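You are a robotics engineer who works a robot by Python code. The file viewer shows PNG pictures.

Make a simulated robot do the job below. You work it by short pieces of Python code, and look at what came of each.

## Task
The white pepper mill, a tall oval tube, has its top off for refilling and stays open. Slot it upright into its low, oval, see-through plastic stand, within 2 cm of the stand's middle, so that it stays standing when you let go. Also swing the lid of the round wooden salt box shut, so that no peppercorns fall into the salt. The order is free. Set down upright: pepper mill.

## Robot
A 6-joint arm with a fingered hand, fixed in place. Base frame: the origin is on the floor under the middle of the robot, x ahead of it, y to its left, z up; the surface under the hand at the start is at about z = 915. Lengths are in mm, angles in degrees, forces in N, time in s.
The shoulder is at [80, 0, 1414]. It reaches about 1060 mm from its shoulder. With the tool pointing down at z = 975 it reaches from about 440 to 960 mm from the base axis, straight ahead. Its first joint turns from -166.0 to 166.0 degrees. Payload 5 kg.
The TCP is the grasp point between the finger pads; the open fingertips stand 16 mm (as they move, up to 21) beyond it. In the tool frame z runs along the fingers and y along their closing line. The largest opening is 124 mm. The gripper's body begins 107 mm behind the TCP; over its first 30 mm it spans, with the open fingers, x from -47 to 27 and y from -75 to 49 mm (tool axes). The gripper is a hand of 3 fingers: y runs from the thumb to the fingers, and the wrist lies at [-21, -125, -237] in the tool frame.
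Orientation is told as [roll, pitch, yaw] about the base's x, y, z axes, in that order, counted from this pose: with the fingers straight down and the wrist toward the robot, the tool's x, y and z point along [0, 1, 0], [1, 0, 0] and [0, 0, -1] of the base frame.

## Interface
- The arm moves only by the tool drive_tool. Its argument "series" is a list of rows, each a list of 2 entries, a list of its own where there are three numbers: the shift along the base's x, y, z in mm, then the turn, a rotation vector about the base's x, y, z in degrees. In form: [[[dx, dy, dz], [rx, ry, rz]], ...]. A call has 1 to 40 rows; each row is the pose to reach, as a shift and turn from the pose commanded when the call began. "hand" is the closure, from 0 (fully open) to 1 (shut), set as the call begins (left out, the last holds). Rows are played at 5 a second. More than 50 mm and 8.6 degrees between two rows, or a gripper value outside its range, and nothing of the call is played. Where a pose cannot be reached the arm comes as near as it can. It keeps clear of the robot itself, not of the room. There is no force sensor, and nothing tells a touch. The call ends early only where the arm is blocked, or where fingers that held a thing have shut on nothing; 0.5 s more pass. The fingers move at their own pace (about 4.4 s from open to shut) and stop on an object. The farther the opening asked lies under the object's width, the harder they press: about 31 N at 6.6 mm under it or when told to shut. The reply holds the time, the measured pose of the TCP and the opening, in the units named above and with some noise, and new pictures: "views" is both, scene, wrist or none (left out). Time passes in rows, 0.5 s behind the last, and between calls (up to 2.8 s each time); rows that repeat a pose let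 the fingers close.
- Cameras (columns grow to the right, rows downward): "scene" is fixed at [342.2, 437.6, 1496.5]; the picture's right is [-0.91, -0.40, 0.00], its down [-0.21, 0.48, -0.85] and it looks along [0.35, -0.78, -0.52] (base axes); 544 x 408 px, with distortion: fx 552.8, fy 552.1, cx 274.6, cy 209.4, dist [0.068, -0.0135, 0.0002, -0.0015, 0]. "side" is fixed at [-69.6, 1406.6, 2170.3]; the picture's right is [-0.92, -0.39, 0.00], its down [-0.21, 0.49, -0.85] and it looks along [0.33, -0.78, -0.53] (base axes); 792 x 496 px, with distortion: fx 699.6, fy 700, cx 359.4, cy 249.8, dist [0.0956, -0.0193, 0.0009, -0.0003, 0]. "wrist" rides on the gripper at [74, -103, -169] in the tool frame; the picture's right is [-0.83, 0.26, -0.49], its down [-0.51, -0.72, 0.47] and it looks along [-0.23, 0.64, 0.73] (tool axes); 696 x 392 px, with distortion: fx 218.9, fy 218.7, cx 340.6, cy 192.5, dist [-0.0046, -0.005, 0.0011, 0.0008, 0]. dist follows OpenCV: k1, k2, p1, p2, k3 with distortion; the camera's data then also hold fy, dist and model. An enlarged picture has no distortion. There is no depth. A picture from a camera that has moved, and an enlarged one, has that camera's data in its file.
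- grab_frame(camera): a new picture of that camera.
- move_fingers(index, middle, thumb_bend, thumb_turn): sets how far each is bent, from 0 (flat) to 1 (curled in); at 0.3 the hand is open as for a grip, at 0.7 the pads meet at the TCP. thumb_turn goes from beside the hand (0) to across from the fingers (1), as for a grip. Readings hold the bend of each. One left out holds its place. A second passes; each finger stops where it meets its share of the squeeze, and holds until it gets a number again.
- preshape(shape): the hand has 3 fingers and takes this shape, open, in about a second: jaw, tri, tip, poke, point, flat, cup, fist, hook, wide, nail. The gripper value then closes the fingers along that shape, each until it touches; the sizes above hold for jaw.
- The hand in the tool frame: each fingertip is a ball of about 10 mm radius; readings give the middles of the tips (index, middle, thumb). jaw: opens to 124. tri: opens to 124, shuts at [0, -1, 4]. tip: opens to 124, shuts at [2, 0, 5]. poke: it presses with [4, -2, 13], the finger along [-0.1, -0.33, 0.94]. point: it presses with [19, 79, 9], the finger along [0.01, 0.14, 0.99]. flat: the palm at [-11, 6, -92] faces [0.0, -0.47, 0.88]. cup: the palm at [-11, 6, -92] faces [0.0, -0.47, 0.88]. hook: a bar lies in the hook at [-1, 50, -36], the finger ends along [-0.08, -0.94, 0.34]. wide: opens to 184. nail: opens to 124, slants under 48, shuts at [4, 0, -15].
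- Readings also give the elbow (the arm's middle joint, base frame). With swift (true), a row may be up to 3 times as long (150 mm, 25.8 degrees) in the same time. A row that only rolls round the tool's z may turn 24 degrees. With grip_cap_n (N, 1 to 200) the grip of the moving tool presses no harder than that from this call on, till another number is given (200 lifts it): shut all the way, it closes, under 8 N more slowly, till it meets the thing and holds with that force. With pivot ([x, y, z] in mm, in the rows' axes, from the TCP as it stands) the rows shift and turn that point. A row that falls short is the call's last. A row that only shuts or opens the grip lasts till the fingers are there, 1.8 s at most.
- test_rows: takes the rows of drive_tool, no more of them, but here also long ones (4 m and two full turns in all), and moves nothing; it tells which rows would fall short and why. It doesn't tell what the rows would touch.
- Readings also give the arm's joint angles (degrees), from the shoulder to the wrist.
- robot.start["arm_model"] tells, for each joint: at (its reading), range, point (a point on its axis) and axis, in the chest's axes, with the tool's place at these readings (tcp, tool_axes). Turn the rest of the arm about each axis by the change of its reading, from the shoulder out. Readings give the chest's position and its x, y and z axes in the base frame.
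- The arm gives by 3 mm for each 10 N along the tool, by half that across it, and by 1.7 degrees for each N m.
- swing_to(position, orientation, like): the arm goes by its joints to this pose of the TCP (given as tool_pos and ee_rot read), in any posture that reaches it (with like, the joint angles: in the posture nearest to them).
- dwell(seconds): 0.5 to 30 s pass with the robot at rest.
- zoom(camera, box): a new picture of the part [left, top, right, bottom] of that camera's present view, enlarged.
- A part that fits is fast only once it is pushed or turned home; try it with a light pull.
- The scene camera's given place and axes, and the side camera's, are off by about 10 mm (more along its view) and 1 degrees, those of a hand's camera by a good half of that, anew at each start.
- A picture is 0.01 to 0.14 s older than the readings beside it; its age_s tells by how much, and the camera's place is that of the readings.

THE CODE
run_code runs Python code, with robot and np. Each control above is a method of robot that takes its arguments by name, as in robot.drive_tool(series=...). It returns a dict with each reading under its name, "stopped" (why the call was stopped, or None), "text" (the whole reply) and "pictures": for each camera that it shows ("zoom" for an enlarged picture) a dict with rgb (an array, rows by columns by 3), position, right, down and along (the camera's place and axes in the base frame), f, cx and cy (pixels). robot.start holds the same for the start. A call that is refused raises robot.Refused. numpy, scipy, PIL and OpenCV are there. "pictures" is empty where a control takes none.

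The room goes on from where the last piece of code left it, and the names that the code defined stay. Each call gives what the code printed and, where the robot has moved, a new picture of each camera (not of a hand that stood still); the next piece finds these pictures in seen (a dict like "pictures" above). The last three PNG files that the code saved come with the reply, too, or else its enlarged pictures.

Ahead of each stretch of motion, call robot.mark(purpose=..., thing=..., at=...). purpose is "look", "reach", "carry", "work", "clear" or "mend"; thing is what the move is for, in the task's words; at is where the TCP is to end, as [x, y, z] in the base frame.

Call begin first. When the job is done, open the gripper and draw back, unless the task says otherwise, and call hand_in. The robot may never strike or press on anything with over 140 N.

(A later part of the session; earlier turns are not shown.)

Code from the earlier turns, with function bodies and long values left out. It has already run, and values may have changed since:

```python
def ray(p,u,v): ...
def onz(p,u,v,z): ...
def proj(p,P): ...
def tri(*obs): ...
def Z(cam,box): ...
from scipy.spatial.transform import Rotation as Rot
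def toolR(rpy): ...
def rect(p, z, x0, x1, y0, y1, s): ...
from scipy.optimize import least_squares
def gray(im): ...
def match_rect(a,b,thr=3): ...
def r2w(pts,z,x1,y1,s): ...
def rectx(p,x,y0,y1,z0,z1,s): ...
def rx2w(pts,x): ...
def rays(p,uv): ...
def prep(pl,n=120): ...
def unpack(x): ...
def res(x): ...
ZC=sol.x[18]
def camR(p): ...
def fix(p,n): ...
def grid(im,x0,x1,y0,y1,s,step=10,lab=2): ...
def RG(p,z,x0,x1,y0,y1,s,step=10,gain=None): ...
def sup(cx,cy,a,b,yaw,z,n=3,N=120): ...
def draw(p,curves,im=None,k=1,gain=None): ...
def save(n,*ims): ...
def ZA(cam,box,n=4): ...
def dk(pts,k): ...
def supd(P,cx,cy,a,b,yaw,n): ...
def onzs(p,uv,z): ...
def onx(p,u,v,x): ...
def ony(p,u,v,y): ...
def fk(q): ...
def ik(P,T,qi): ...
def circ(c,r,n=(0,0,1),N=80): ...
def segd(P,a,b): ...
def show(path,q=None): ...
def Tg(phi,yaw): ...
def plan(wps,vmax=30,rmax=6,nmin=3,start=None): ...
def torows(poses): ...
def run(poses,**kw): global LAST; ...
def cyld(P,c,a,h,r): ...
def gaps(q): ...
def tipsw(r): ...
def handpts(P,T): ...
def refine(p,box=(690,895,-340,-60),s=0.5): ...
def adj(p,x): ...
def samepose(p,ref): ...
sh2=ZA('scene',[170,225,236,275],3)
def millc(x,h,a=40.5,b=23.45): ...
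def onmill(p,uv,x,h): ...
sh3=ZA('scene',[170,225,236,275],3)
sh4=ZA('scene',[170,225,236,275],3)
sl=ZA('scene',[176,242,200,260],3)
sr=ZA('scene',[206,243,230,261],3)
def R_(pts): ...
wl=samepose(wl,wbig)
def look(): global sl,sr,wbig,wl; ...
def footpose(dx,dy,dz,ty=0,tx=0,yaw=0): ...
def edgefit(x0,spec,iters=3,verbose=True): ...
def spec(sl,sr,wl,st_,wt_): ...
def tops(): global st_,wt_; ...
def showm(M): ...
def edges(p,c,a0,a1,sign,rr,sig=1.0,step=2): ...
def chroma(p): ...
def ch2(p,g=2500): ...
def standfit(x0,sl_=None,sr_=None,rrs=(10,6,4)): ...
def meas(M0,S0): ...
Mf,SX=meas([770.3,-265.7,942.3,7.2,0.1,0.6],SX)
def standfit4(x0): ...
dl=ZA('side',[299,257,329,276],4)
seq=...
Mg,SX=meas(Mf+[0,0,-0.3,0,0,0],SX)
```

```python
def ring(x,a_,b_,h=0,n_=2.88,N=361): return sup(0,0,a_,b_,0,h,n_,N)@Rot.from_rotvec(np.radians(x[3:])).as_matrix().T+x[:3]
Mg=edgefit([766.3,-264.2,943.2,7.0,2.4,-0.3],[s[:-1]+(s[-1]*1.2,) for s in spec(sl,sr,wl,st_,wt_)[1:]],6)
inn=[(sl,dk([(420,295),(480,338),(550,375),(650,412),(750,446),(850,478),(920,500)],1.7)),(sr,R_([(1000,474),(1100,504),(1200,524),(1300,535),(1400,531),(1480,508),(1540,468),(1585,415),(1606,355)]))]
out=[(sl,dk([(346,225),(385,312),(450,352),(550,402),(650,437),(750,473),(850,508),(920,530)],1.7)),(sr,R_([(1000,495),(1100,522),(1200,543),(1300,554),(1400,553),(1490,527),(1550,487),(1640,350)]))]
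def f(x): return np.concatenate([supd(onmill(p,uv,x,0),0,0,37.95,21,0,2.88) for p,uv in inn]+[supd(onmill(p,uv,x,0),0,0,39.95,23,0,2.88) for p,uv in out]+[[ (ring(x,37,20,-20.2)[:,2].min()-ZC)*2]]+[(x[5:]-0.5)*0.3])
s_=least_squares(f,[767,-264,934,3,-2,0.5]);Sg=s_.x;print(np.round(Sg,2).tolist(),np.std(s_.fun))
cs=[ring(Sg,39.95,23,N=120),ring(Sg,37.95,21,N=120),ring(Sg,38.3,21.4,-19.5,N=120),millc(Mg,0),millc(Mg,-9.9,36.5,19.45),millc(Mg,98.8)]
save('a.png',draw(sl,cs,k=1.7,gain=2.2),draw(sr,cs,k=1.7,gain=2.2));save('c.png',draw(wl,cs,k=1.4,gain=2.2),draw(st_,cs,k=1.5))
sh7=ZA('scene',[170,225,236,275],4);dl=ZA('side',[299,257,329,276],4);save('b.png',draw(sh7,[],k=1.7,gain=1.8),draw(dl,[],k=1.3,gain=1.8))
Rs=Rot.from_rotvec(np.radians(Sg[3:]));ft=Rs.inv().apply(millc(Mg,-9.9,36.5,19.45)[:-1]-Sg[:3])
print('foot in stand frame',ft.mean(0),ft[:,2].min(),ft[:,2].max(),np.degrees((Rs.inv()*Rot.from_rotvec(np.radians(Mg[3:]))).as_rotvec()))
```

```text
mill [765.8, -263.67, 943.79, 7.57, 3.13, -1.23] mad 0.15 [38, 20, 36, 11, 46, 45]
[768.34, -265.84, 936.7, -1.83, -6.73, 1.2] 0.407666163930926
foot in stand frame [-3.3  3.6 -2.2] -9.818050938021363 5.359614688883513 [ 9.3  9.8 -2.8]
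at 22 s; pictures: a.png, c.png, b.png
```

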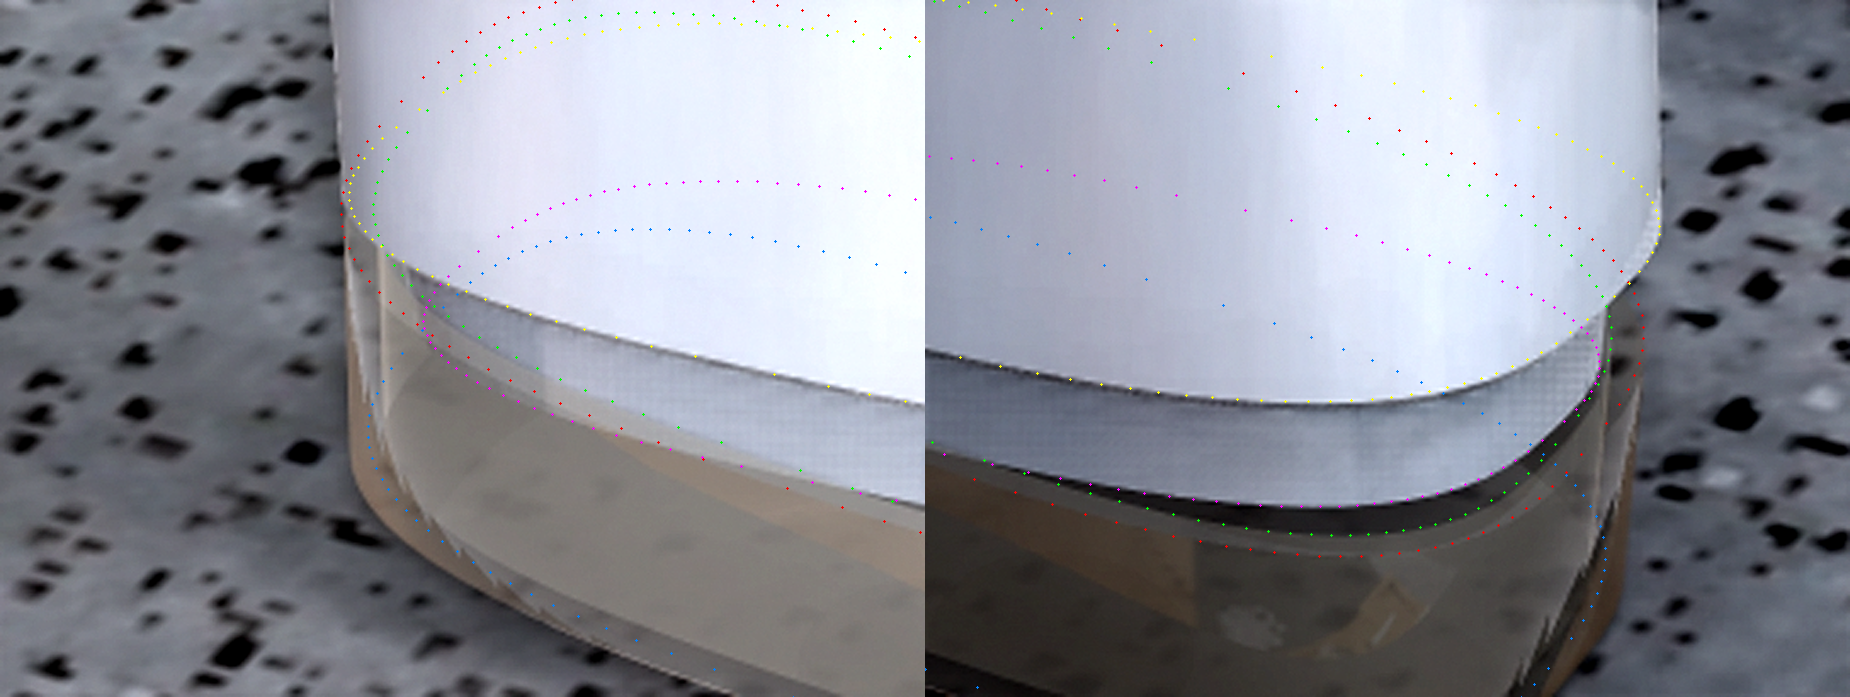

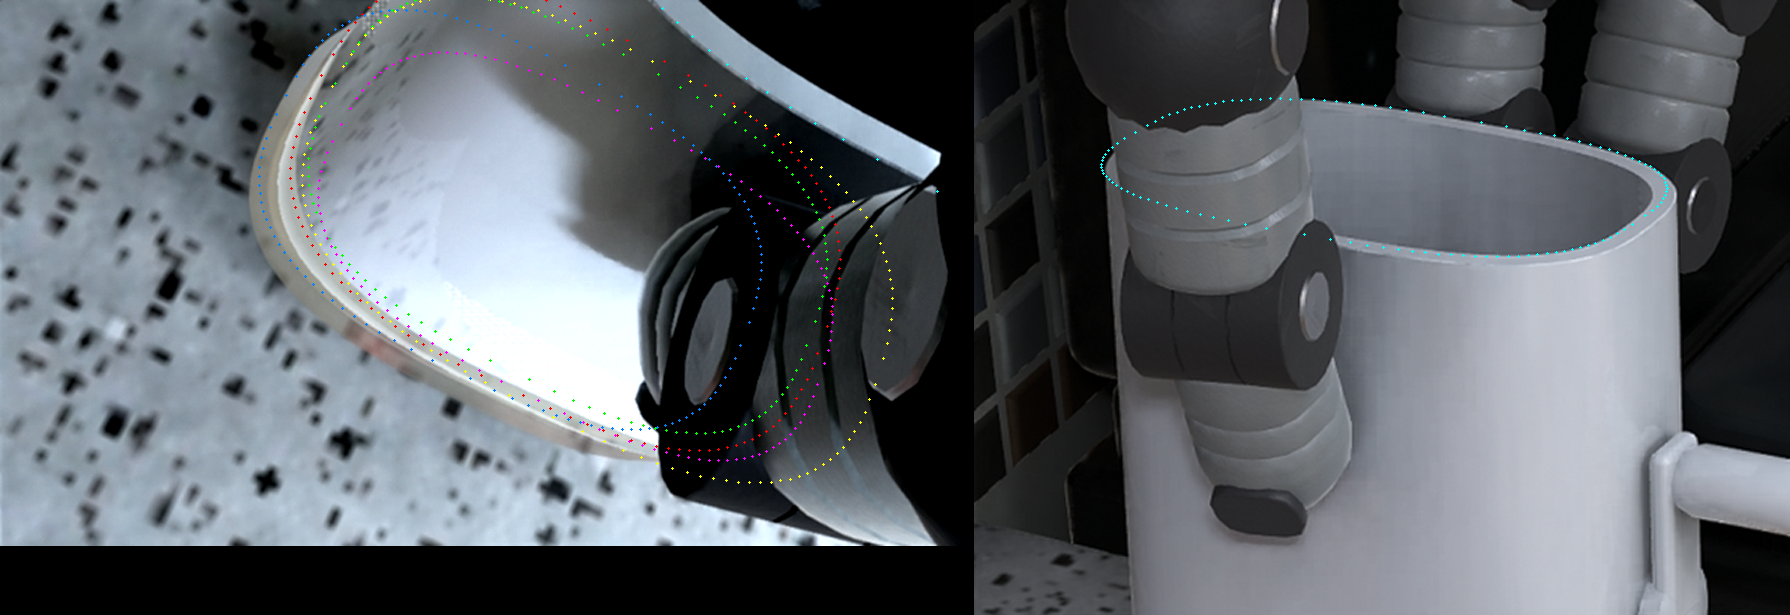

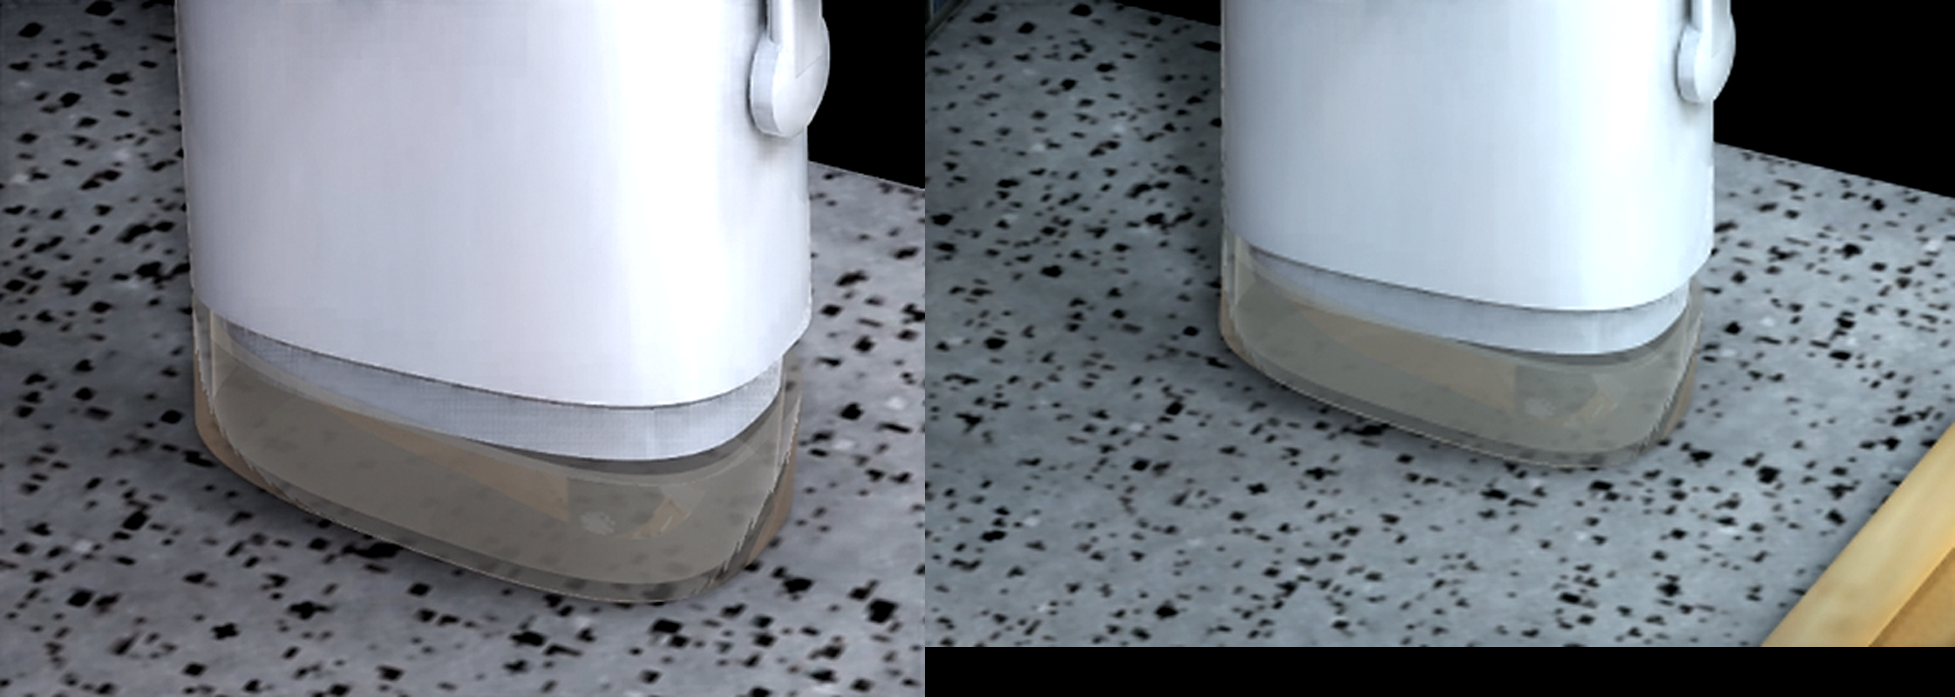

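```python
sho=[(sl,dk([(343,195),(375,243),(420,273),(500,305),(600,336),(700,358),(800,381),(900,400)],1.7),0),
(sr,R_([(930,351),(1000,366),(1100,384),(1200,398),(1300,403),(1400,400),(1480,384),(1550,349),(1610,302),(1650,262),(1662,220)]),0),
(wl,dk([(335,50),(308,110),(302,160),(312,225),(345,280),(400,325),(480,375),(560,413),(650,450)],1.4),0),
(wl,dk([(660,10),(700,47),(760,90),(830,134),(900,172)],1.4),98.8),
(st_,dk(np.array([(1305,99),(1400,111),(1500,124),(1600,147),(1655,168),(1677,195),(1650,229),(1600,255),(1540,264),(1450,261),(1350,246)])-[974,0],1.5),98.8)]
def f(x): return np.concatenate([supd(onmill(p,uv,x,h),0,0,40.5,23.45,0,2.83) for p,uv,h in sho])
s6=least_squares(f,[767,-265,943,7,2,0]);print(np.round(s6.x,2).tolist(),np.std(s6.fun))
Mg=edgefit(s6.x,[s[:-1]+(s[-1]*0.5,) for s in spec(sl,sr,wl,st_,wt_)[1:]],3)
wo_=dk([(322,50),(298,110),(290,160),(300,230),(335,288),(395,336),(475,385),(555,421)],1.4)
def f(x): return np.concatenate([supd(onmill(p,uv,x,0),0,0,37.95,21,0,2.88) for p,uv in inn]+[supd(onmill(p,uv[1:],x,0),0,0,39.95,23,0,2.88) for p,uv in out+[(wl,wo_)]]+[[ (ring(x,37,20,-20.2)[:,2].min()-ZC)*1]])
s_=least_squares(f,[767,-264,934,3,-2,0.5],loss='soft_l1',f_scale=0.2);Sg=s_.x;print(np.round(Sg,2).tolist(),np.std(s_.fun))
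def rel(M,S):
    Rs=Rot.from_rotvec(np.radians(S[3:]));ft=Rs.inv().apply(millc(M,-9.9,36.5,19.45)[:-1]-S[:3])
    print('foot in stand frame',ft.mean(0),ft[:,2].min(),ft[:,2].max(),np.degrees((Rs.inv()*Rot.from_rotvec(np.radians(M[3:]))).as_rotvec()),'world',millc(M,-9.9,36.5,19.45)[:-1].mean(0))
rel(Mg,Sg)
cs=[ring(Sg,39.95,23,N=120),ring(Sg,37.95,21,N=120),ring(Sg,38.3,21.4,-19.5,N=120),millc(Mg,0),millc(Mg,-9.9,36.5,19.45),millc(Mg,98.8)]
save('a.png',draw(sl,cs,k=1.7,gain=2.2),draw(sr,cs,k=1.7,gain=2.2));save('c.png',draw(wl,cs,k=1.4,gain=2.2),draw(st_,cs,k=1.5))
c1=ZA('scene',[80,60,180,140],1);c2=ZA('side',[255,170,315,215],1)
save('b.png',draw(c1,[[wl['position']]],k=1.6,gain=2),draw(c2,[[wl['position']]],k=1.3,gain=2));print(wl['position'])
```

```text
[766.84, -264.71, 943.18, 7.09, 1.62, 0.99] 0.2694805209010985
mill [766.95, -265.23, 942.81, 7.03, 2.04, 0.4] mad 0.13 [38, 23, 38, 20, 52, 53]
[768.18, -264.55, 936.74, 1.38, -6.68, 1.2] 0.40308789773397447
foot in stand frame [-2.   0.5 -3.6] -9.723613744704982 2.617156190618506 [ 5.7  8.6 -1.2] world [ 766.6 -264.   933. ]
[ 837.9 -199.9 1197.3]
at 22 s; pictures: a.png, c.png, b.png
```

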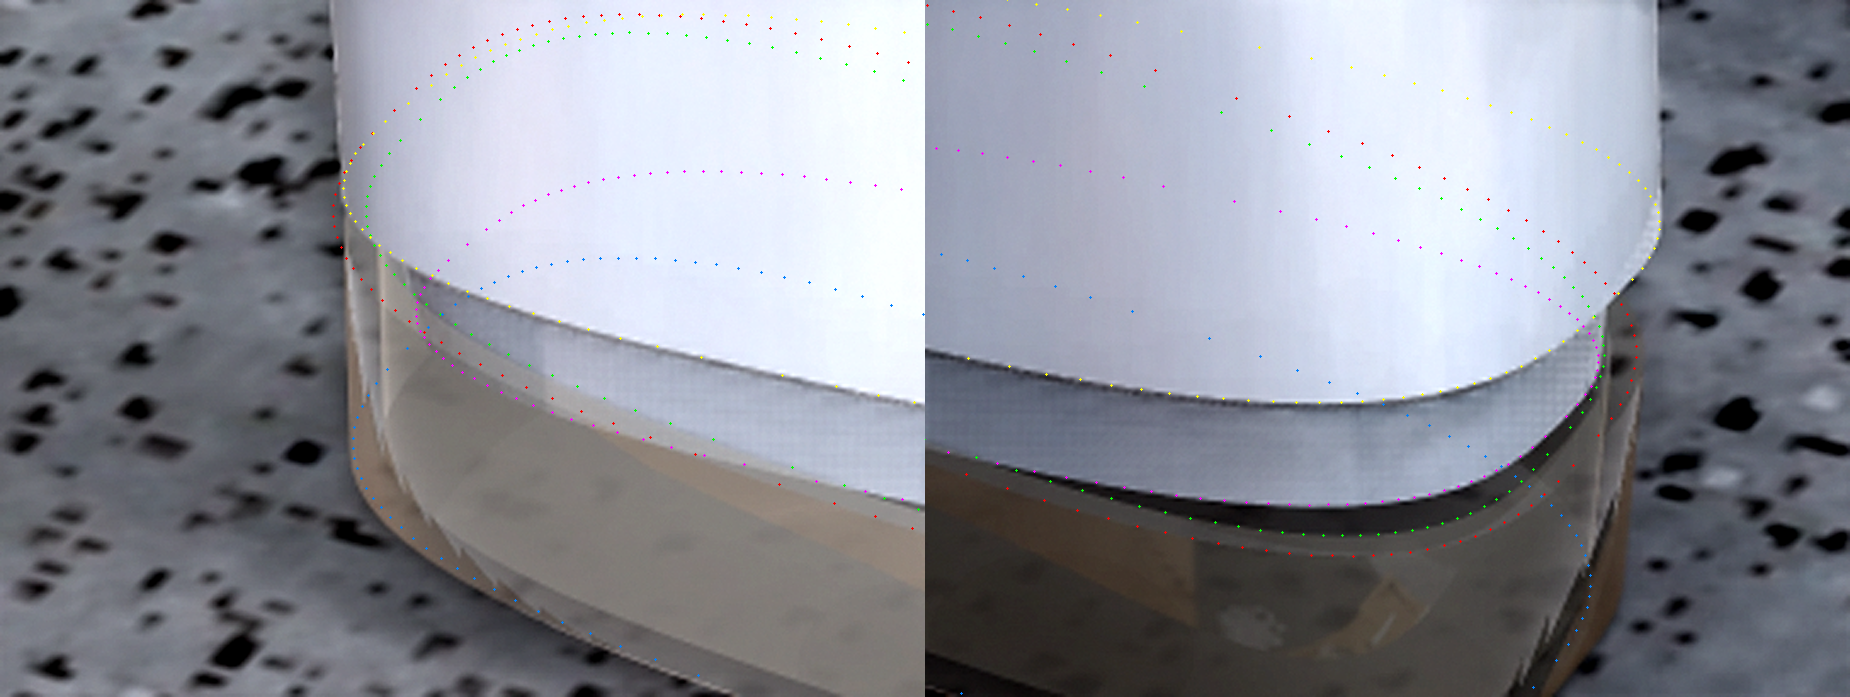

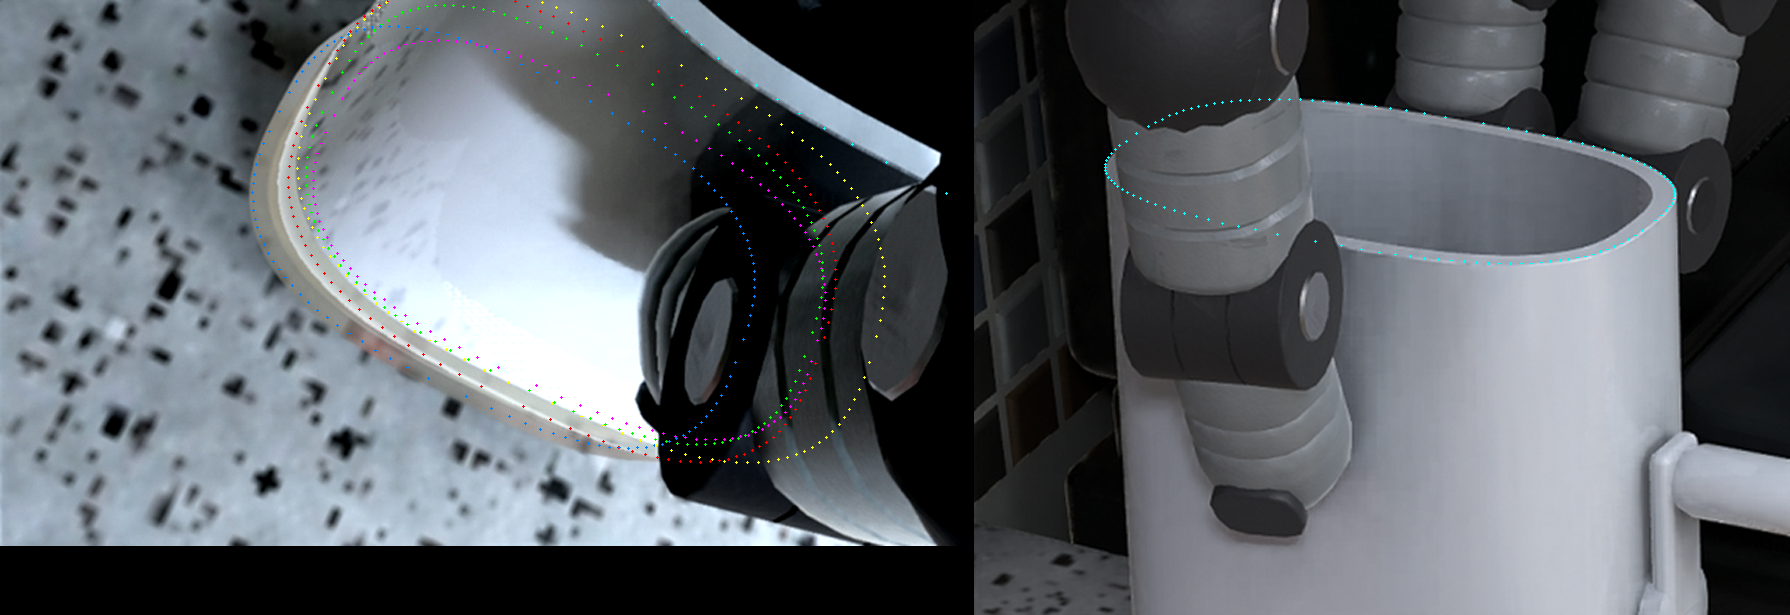

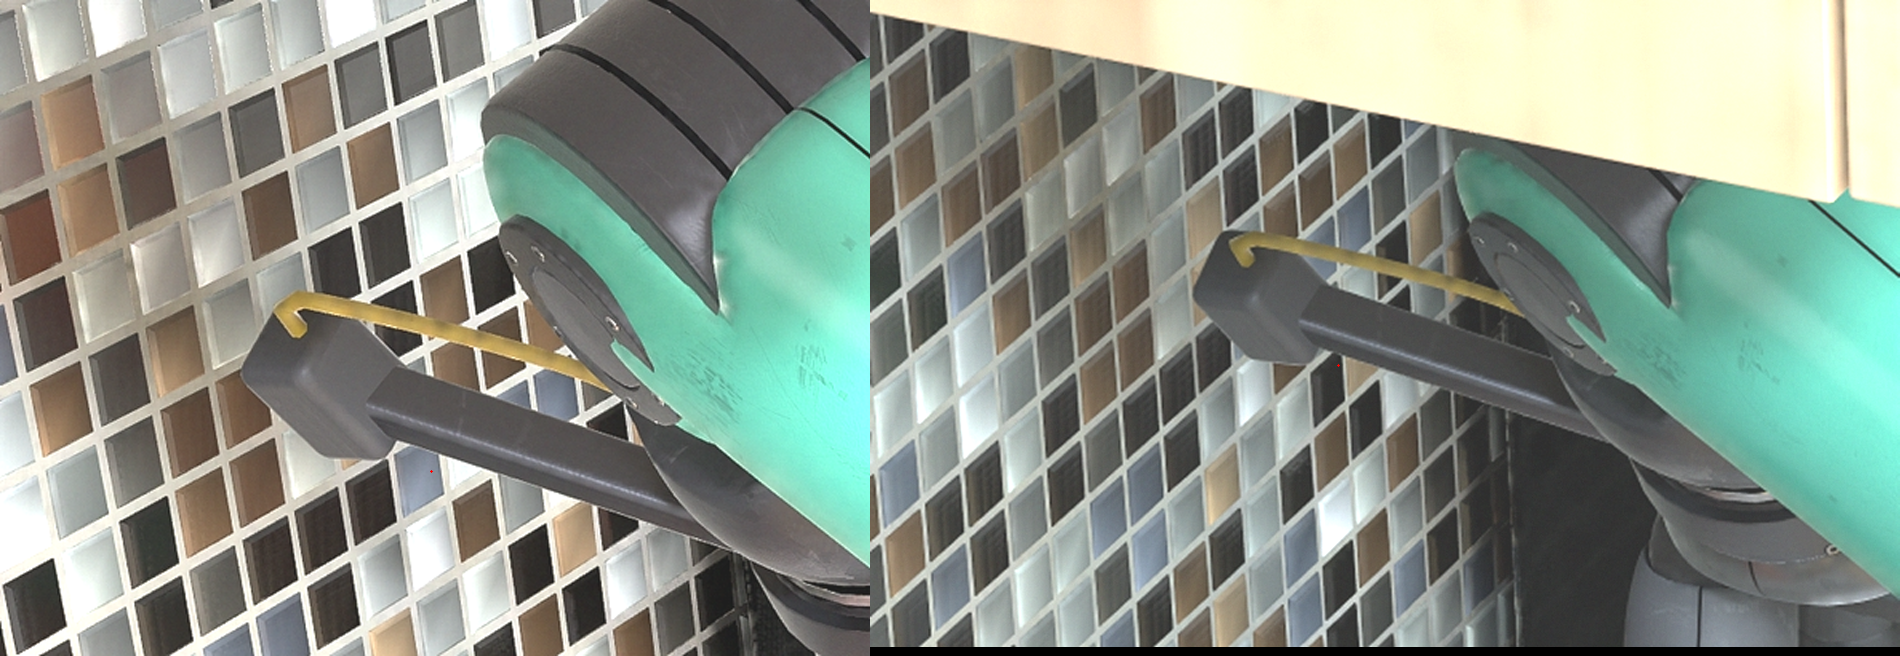

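```python
r=run([footpose(-1.5,1.0,-2.0,0.6,5.5,1.1),footpose(-1.1,0.9,-2.8,1.6,3,1.1),footpose(-0.5,0.8,-3.3,2.5,0.4,1.1),footpose(0.6,0.8,-2.6,2.7,0.4,1.1),footpose(2,0.8,-2.2,2.7,0.4,1.1),footpose(3.2,0.8,-2.4,2.7,0.4,1.1)])
look();tops()
sh8=ZA('scene',[170,225,236,275],2);dl=ZA('side',[299,257,329,276],2);save('b.png',draw(sh8,[],k=1.7,gain=1.8),draw(dl,[],k=1.3,gain=1.8))
```

```text
stopped None cmd [ 780.9 -265.6 1014.3]
clock: 23.2
tool_pos: [779.9, -266.4, 1014.2]
ee_rot: [-2.6, 0.5, -89.3]
finger_gap: 39.4
shape: jaw
bend: [0.59, 0.58, 0.57, 1.0]
fingertips: [[7.8, 28.0, 5.3], [-14.7, 27.8, 5.1], [0.8, -33.6, 3.3]]
joint angles: [11.8, 49.5, 0.0, 59.0, -36.6, -99.6, 67.4]
elbow: [413.8, -69.3, 1174.4]
joints allow a turn about the tool's z of: [30.0, -140.0]
chest position: [1.1, 0.1, 1414.0]
chest axes: [[1.0, 0.0, -0.0001], [0.0, 1.0, 0.0], [0.0001, 0.0, 1.0]]
n 1076 shift [0.6 1.1 0. ] [0.64, 0.97, -0.56, 0.0, 0.02, 0.02] 0.11877432509549601
by hand [ 776.4 -264.4  940.8] [0.6 2.2 1.6]
at 23 s; pictures: scene, wrist, side, a.png, c.png, b.png
```

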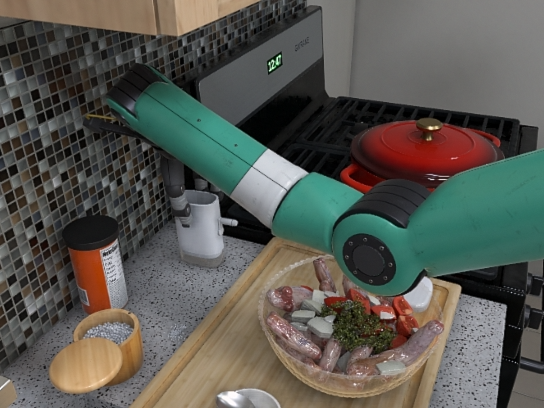

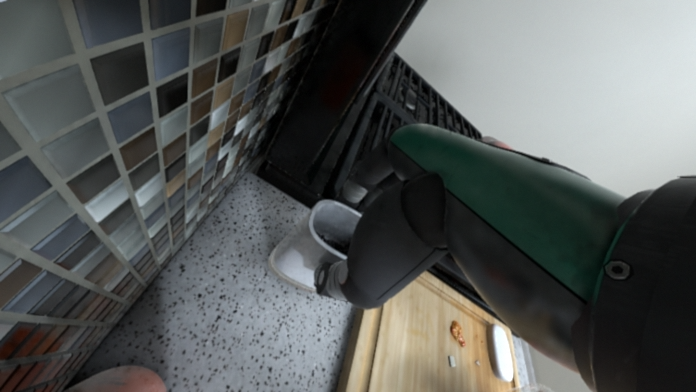

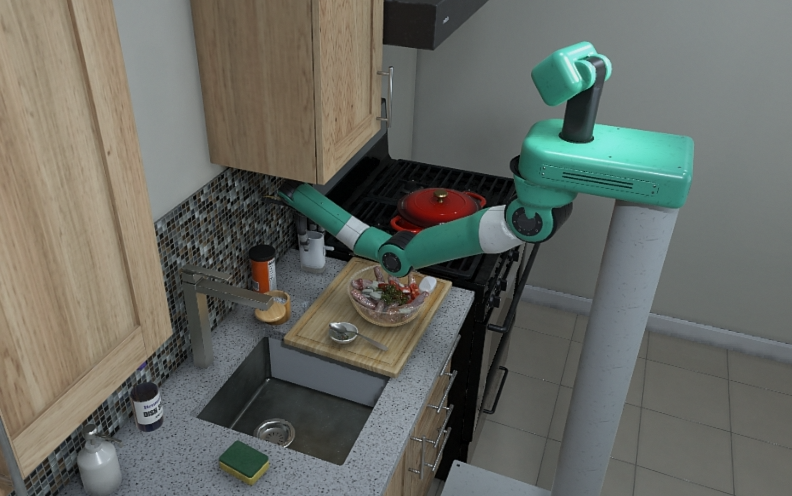

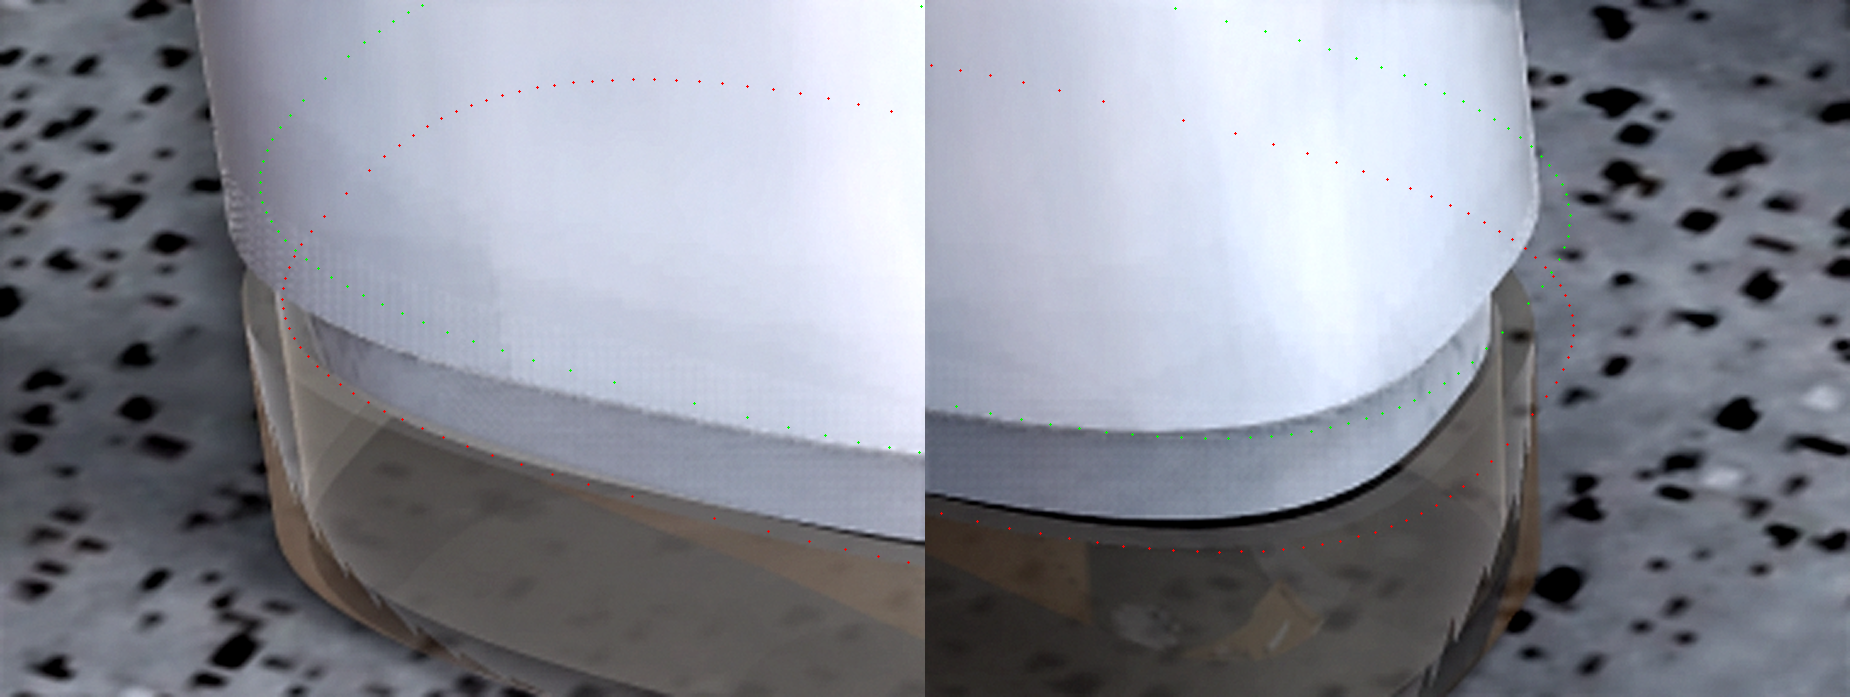

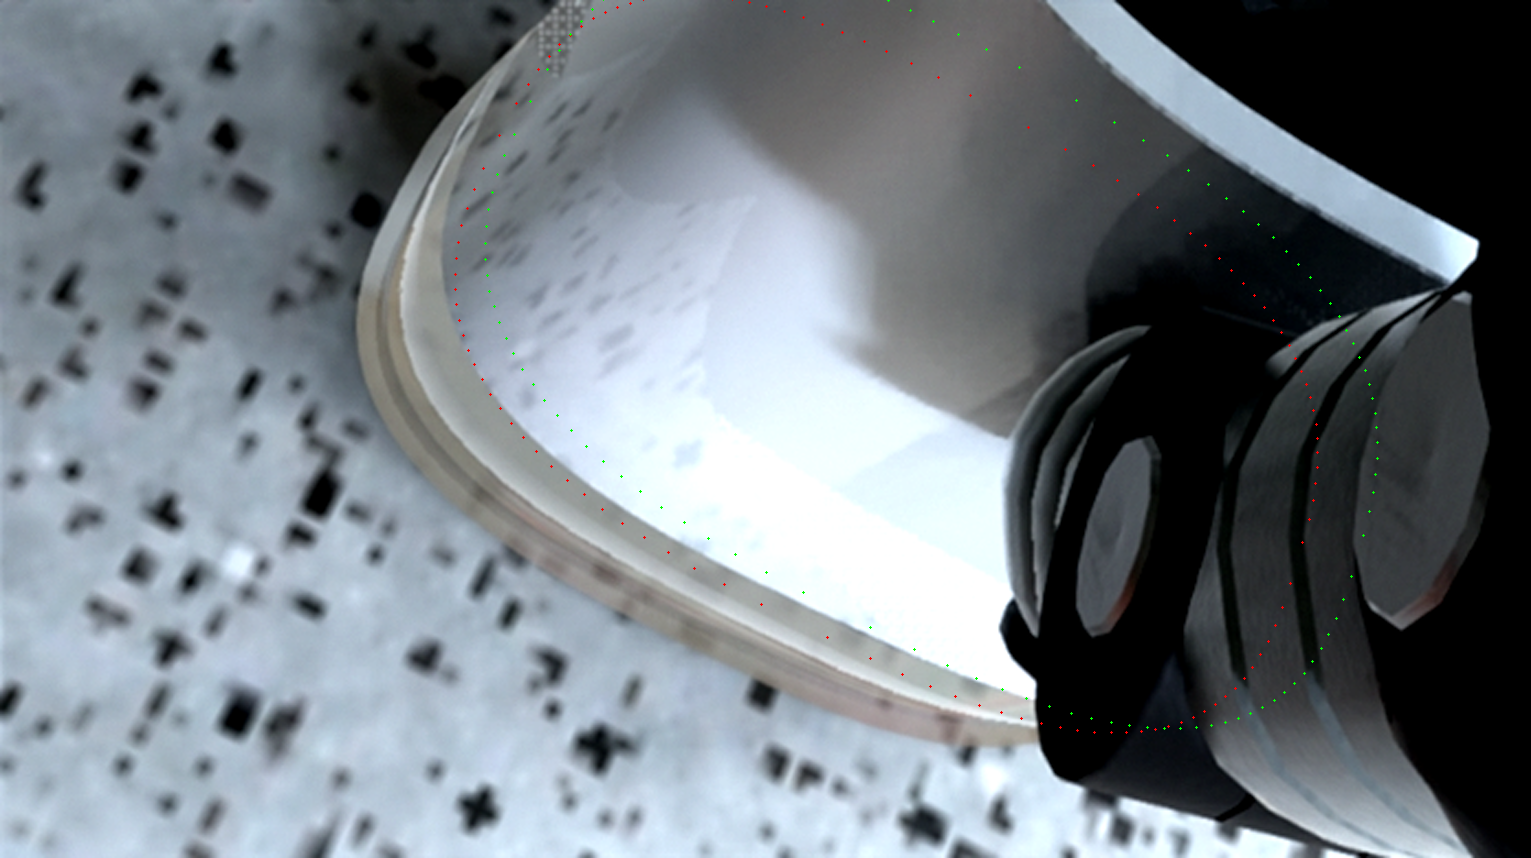

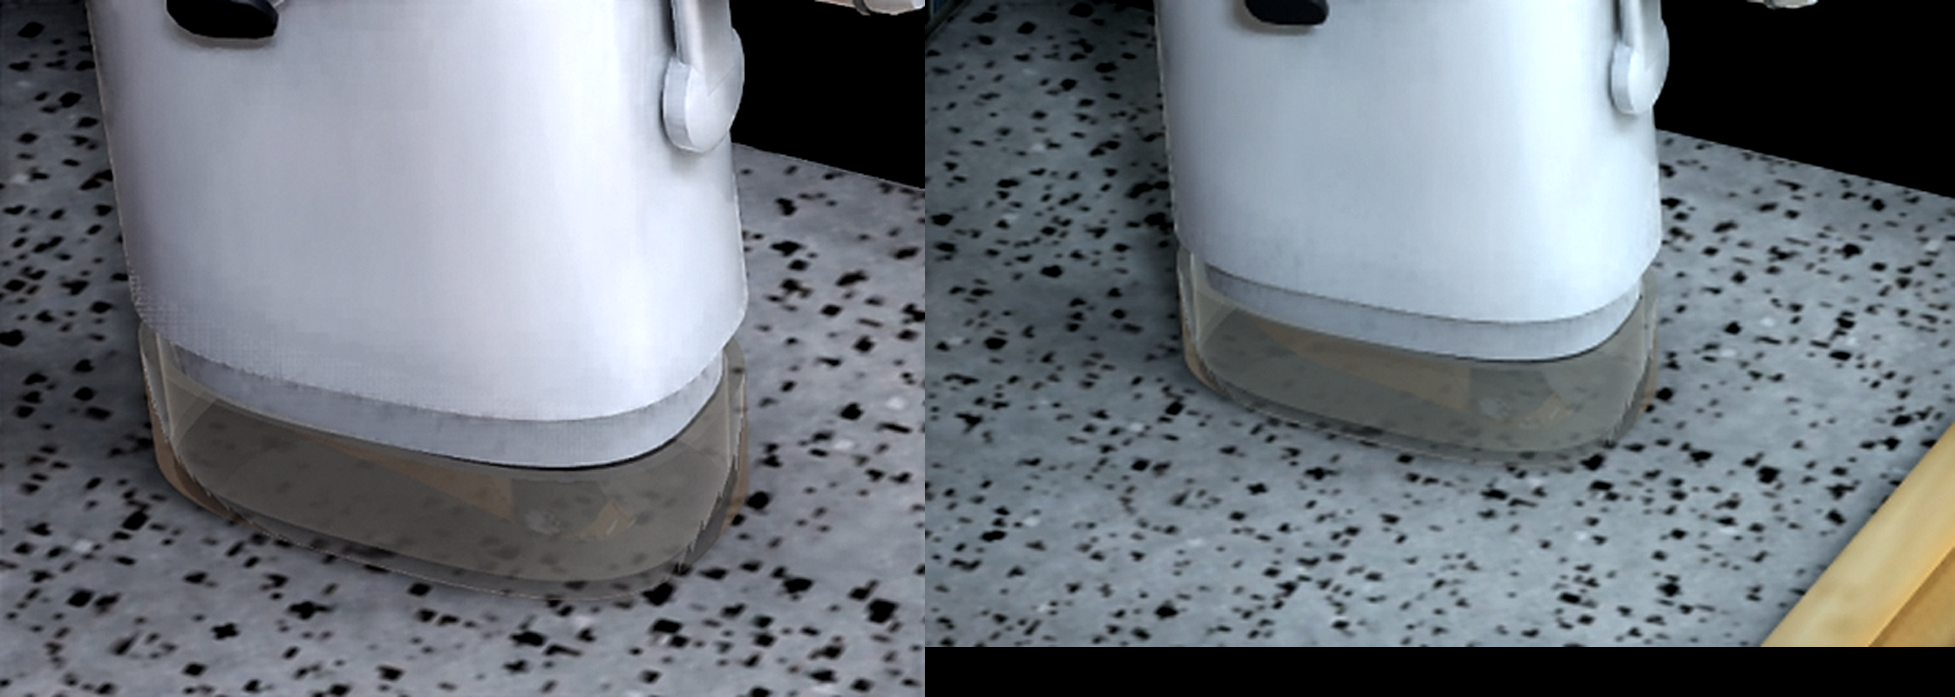

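```python
Mh=edgefit([775.6,-264.4,941.0,0.3,2.6,0.9],spec(sl,sr,wl,st_,wt_)[1:],5)
def standfit2(x0,rrs=(8,5,3),left=True):
    x=np.array(x0,float)
    for rr in rrs:
        ci=sup(x[0],x[1],37.95,21.0,x[2],932.45,2.88,361)
        O=[(sl,edges(sl,ci,55,88,1,rr)),(sr,edges(sr,ci,100,185,-1,rr))];O=[o for o in O if len(o[1])]
        s_=least_squares(lambda x:np.concatenate([supd(onzs(p,e,932.45),x[0],x[1],37.95,21.0,x[2],2.88) for p,e in O]),x,loss='soft_l1',f_scale=0.1);x=s_.x
    print('stand',np.round(x,2).tolist(),np.median(abs(s_.fun)).round(2),[len(e) for p,e in O]);return x
SX=standfit2([776,-264.6,0.8]);S6=np.array([SX[0],SX[1],932.45,0,0,SX[2]]);rel(Mh,S6)
cs=[ring(S6,39.95,23,N=120),ring(S6,37.95,21,N=120),millc(Mh,0),millc(Mh,-9.9,36.5,19.45),millc(Mh,98.8)]
save('a.png',draw(sl,cs,k=1.7,gain=2.2),draw(sr,cs,k=1.7,gain=2.2));save('c.png',draw(wl,cs,k=1.4,gain=2.2),draw(st_,cs,k=1.5))
```

```text
mill [775.63, -264.29, 940.78, 0.33, 2.77, 0.88] mad 0.1 [35, 28, 35, 24, 59, 55]
stand [776.08, -263.91, 2.02] 0.07 [16, 43]
foot in stand frame [-1.  -0.3 -1.6] -3.335555387946897 0.22815245999220224 [ 0.4  2.8 -1.1] world [ 775.1 -264.2  930.9]
at 23 s; pictures: a.png, c.png
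```

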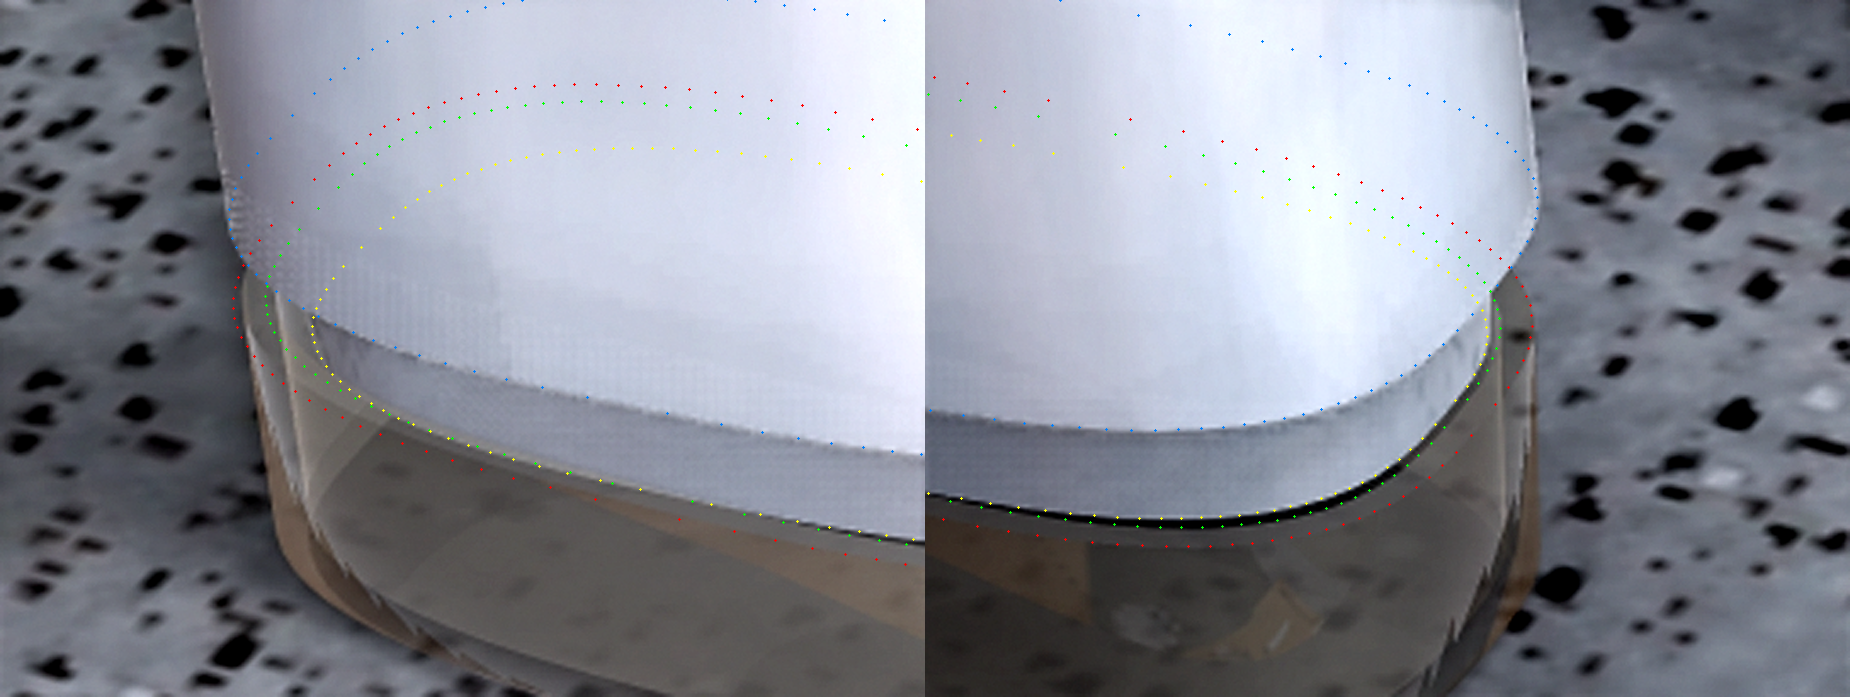

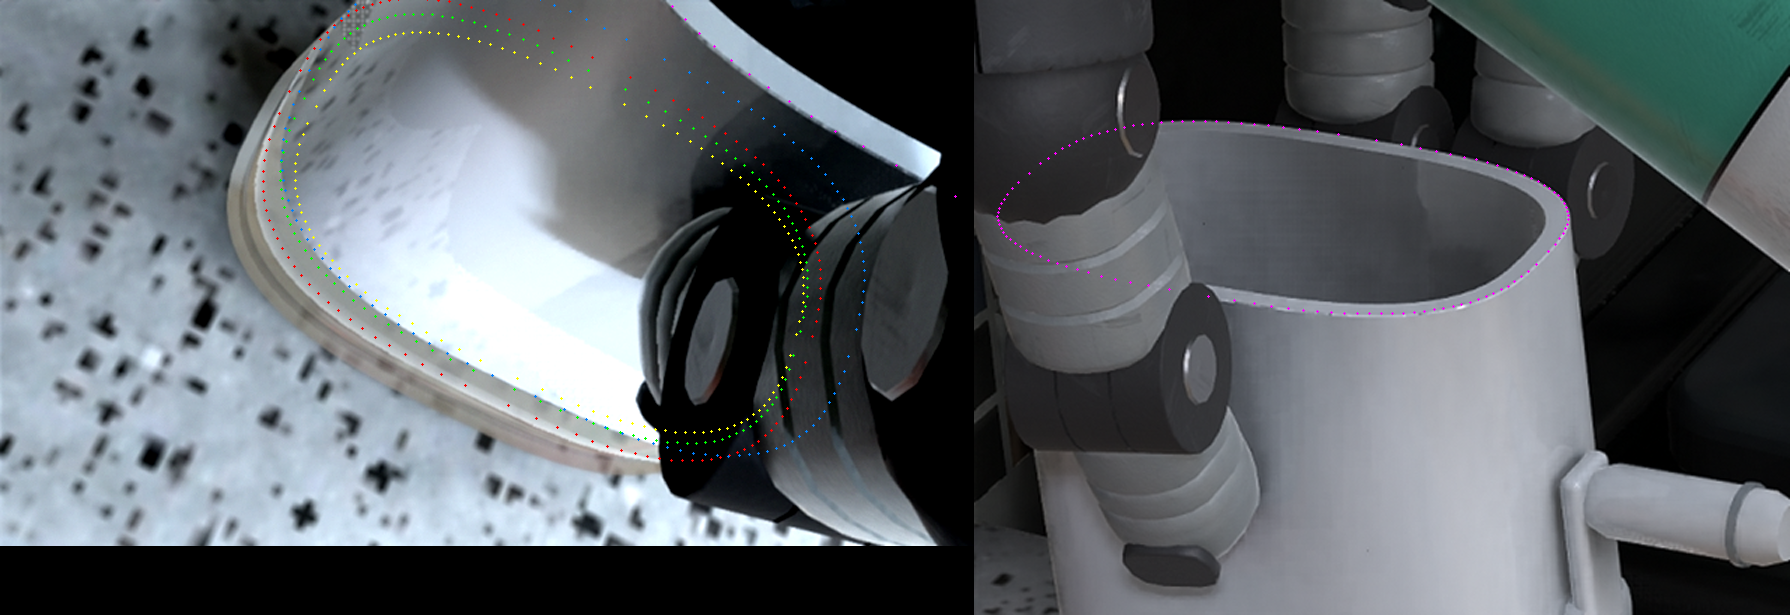

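```python
slH,srH,wlH=sl,sr,wl
r=run([footpose(3.6,0.8,-1.4,3,0.3,1.3),footpose(4.6,0.8,-1.2,3,0.3,1.3),footpose(5.6,0.8,-1.2,3,0.3,1.3)])
look();tops()
Mi=edgefit([777.8,-264.3,941.6,0.2,3.0,1.0],[s[:-1]+(s[-1]*1.3,) for s in spec(sl,sr,wl,st_,wt_)[1:]],5)
```

```text
stopped None cmd [ 783.7 -265.4 1015.4]
clock: 24.4
tool_pos: [783.9, -266.9, 1015.8]
ee_rot: [-2.9, 0.3, -88.8]
finger_gap: 39.4
shape: jaw
bend: [0.59, 0.58, 0.57, 1.0]
fingertips: [[7.8, 28.0, 5.3], [-14.7, 27.8, 5.1], [0.8, -33.6, 3.3]]
joint angles: [11.7, 50.3, 0.0, 57.7, -36.8, -99.1, 67.2]
elbow: [417.1, -70.3, 1178.1]
joints allow a turn about the tool's z of: [20.0, -140.0]
chest position: [1.1, 0.1, 1414.0]
chest axes: [[1.0, 0.0, -0.0001], [0.0, 1.0, 0.0], [0.0001, 0.0, 1.0]]
n 1070 shift [1.4 1.2 0. ] [1.44, 0.83, -0.63, 0.06, 0.05, 0.06] 0.12048203792938057
by hand [ 779.2 -264.7  941.5] [0.4 2.7 2.1]
mill [778.6, -264.65, 941.28, 0.13, 3.12, 1.39] mad 0.1 [36, 28, 35, 24, 59, 55]
at 24 s; pictures: scene, wrist, side, a.png, c.png
```

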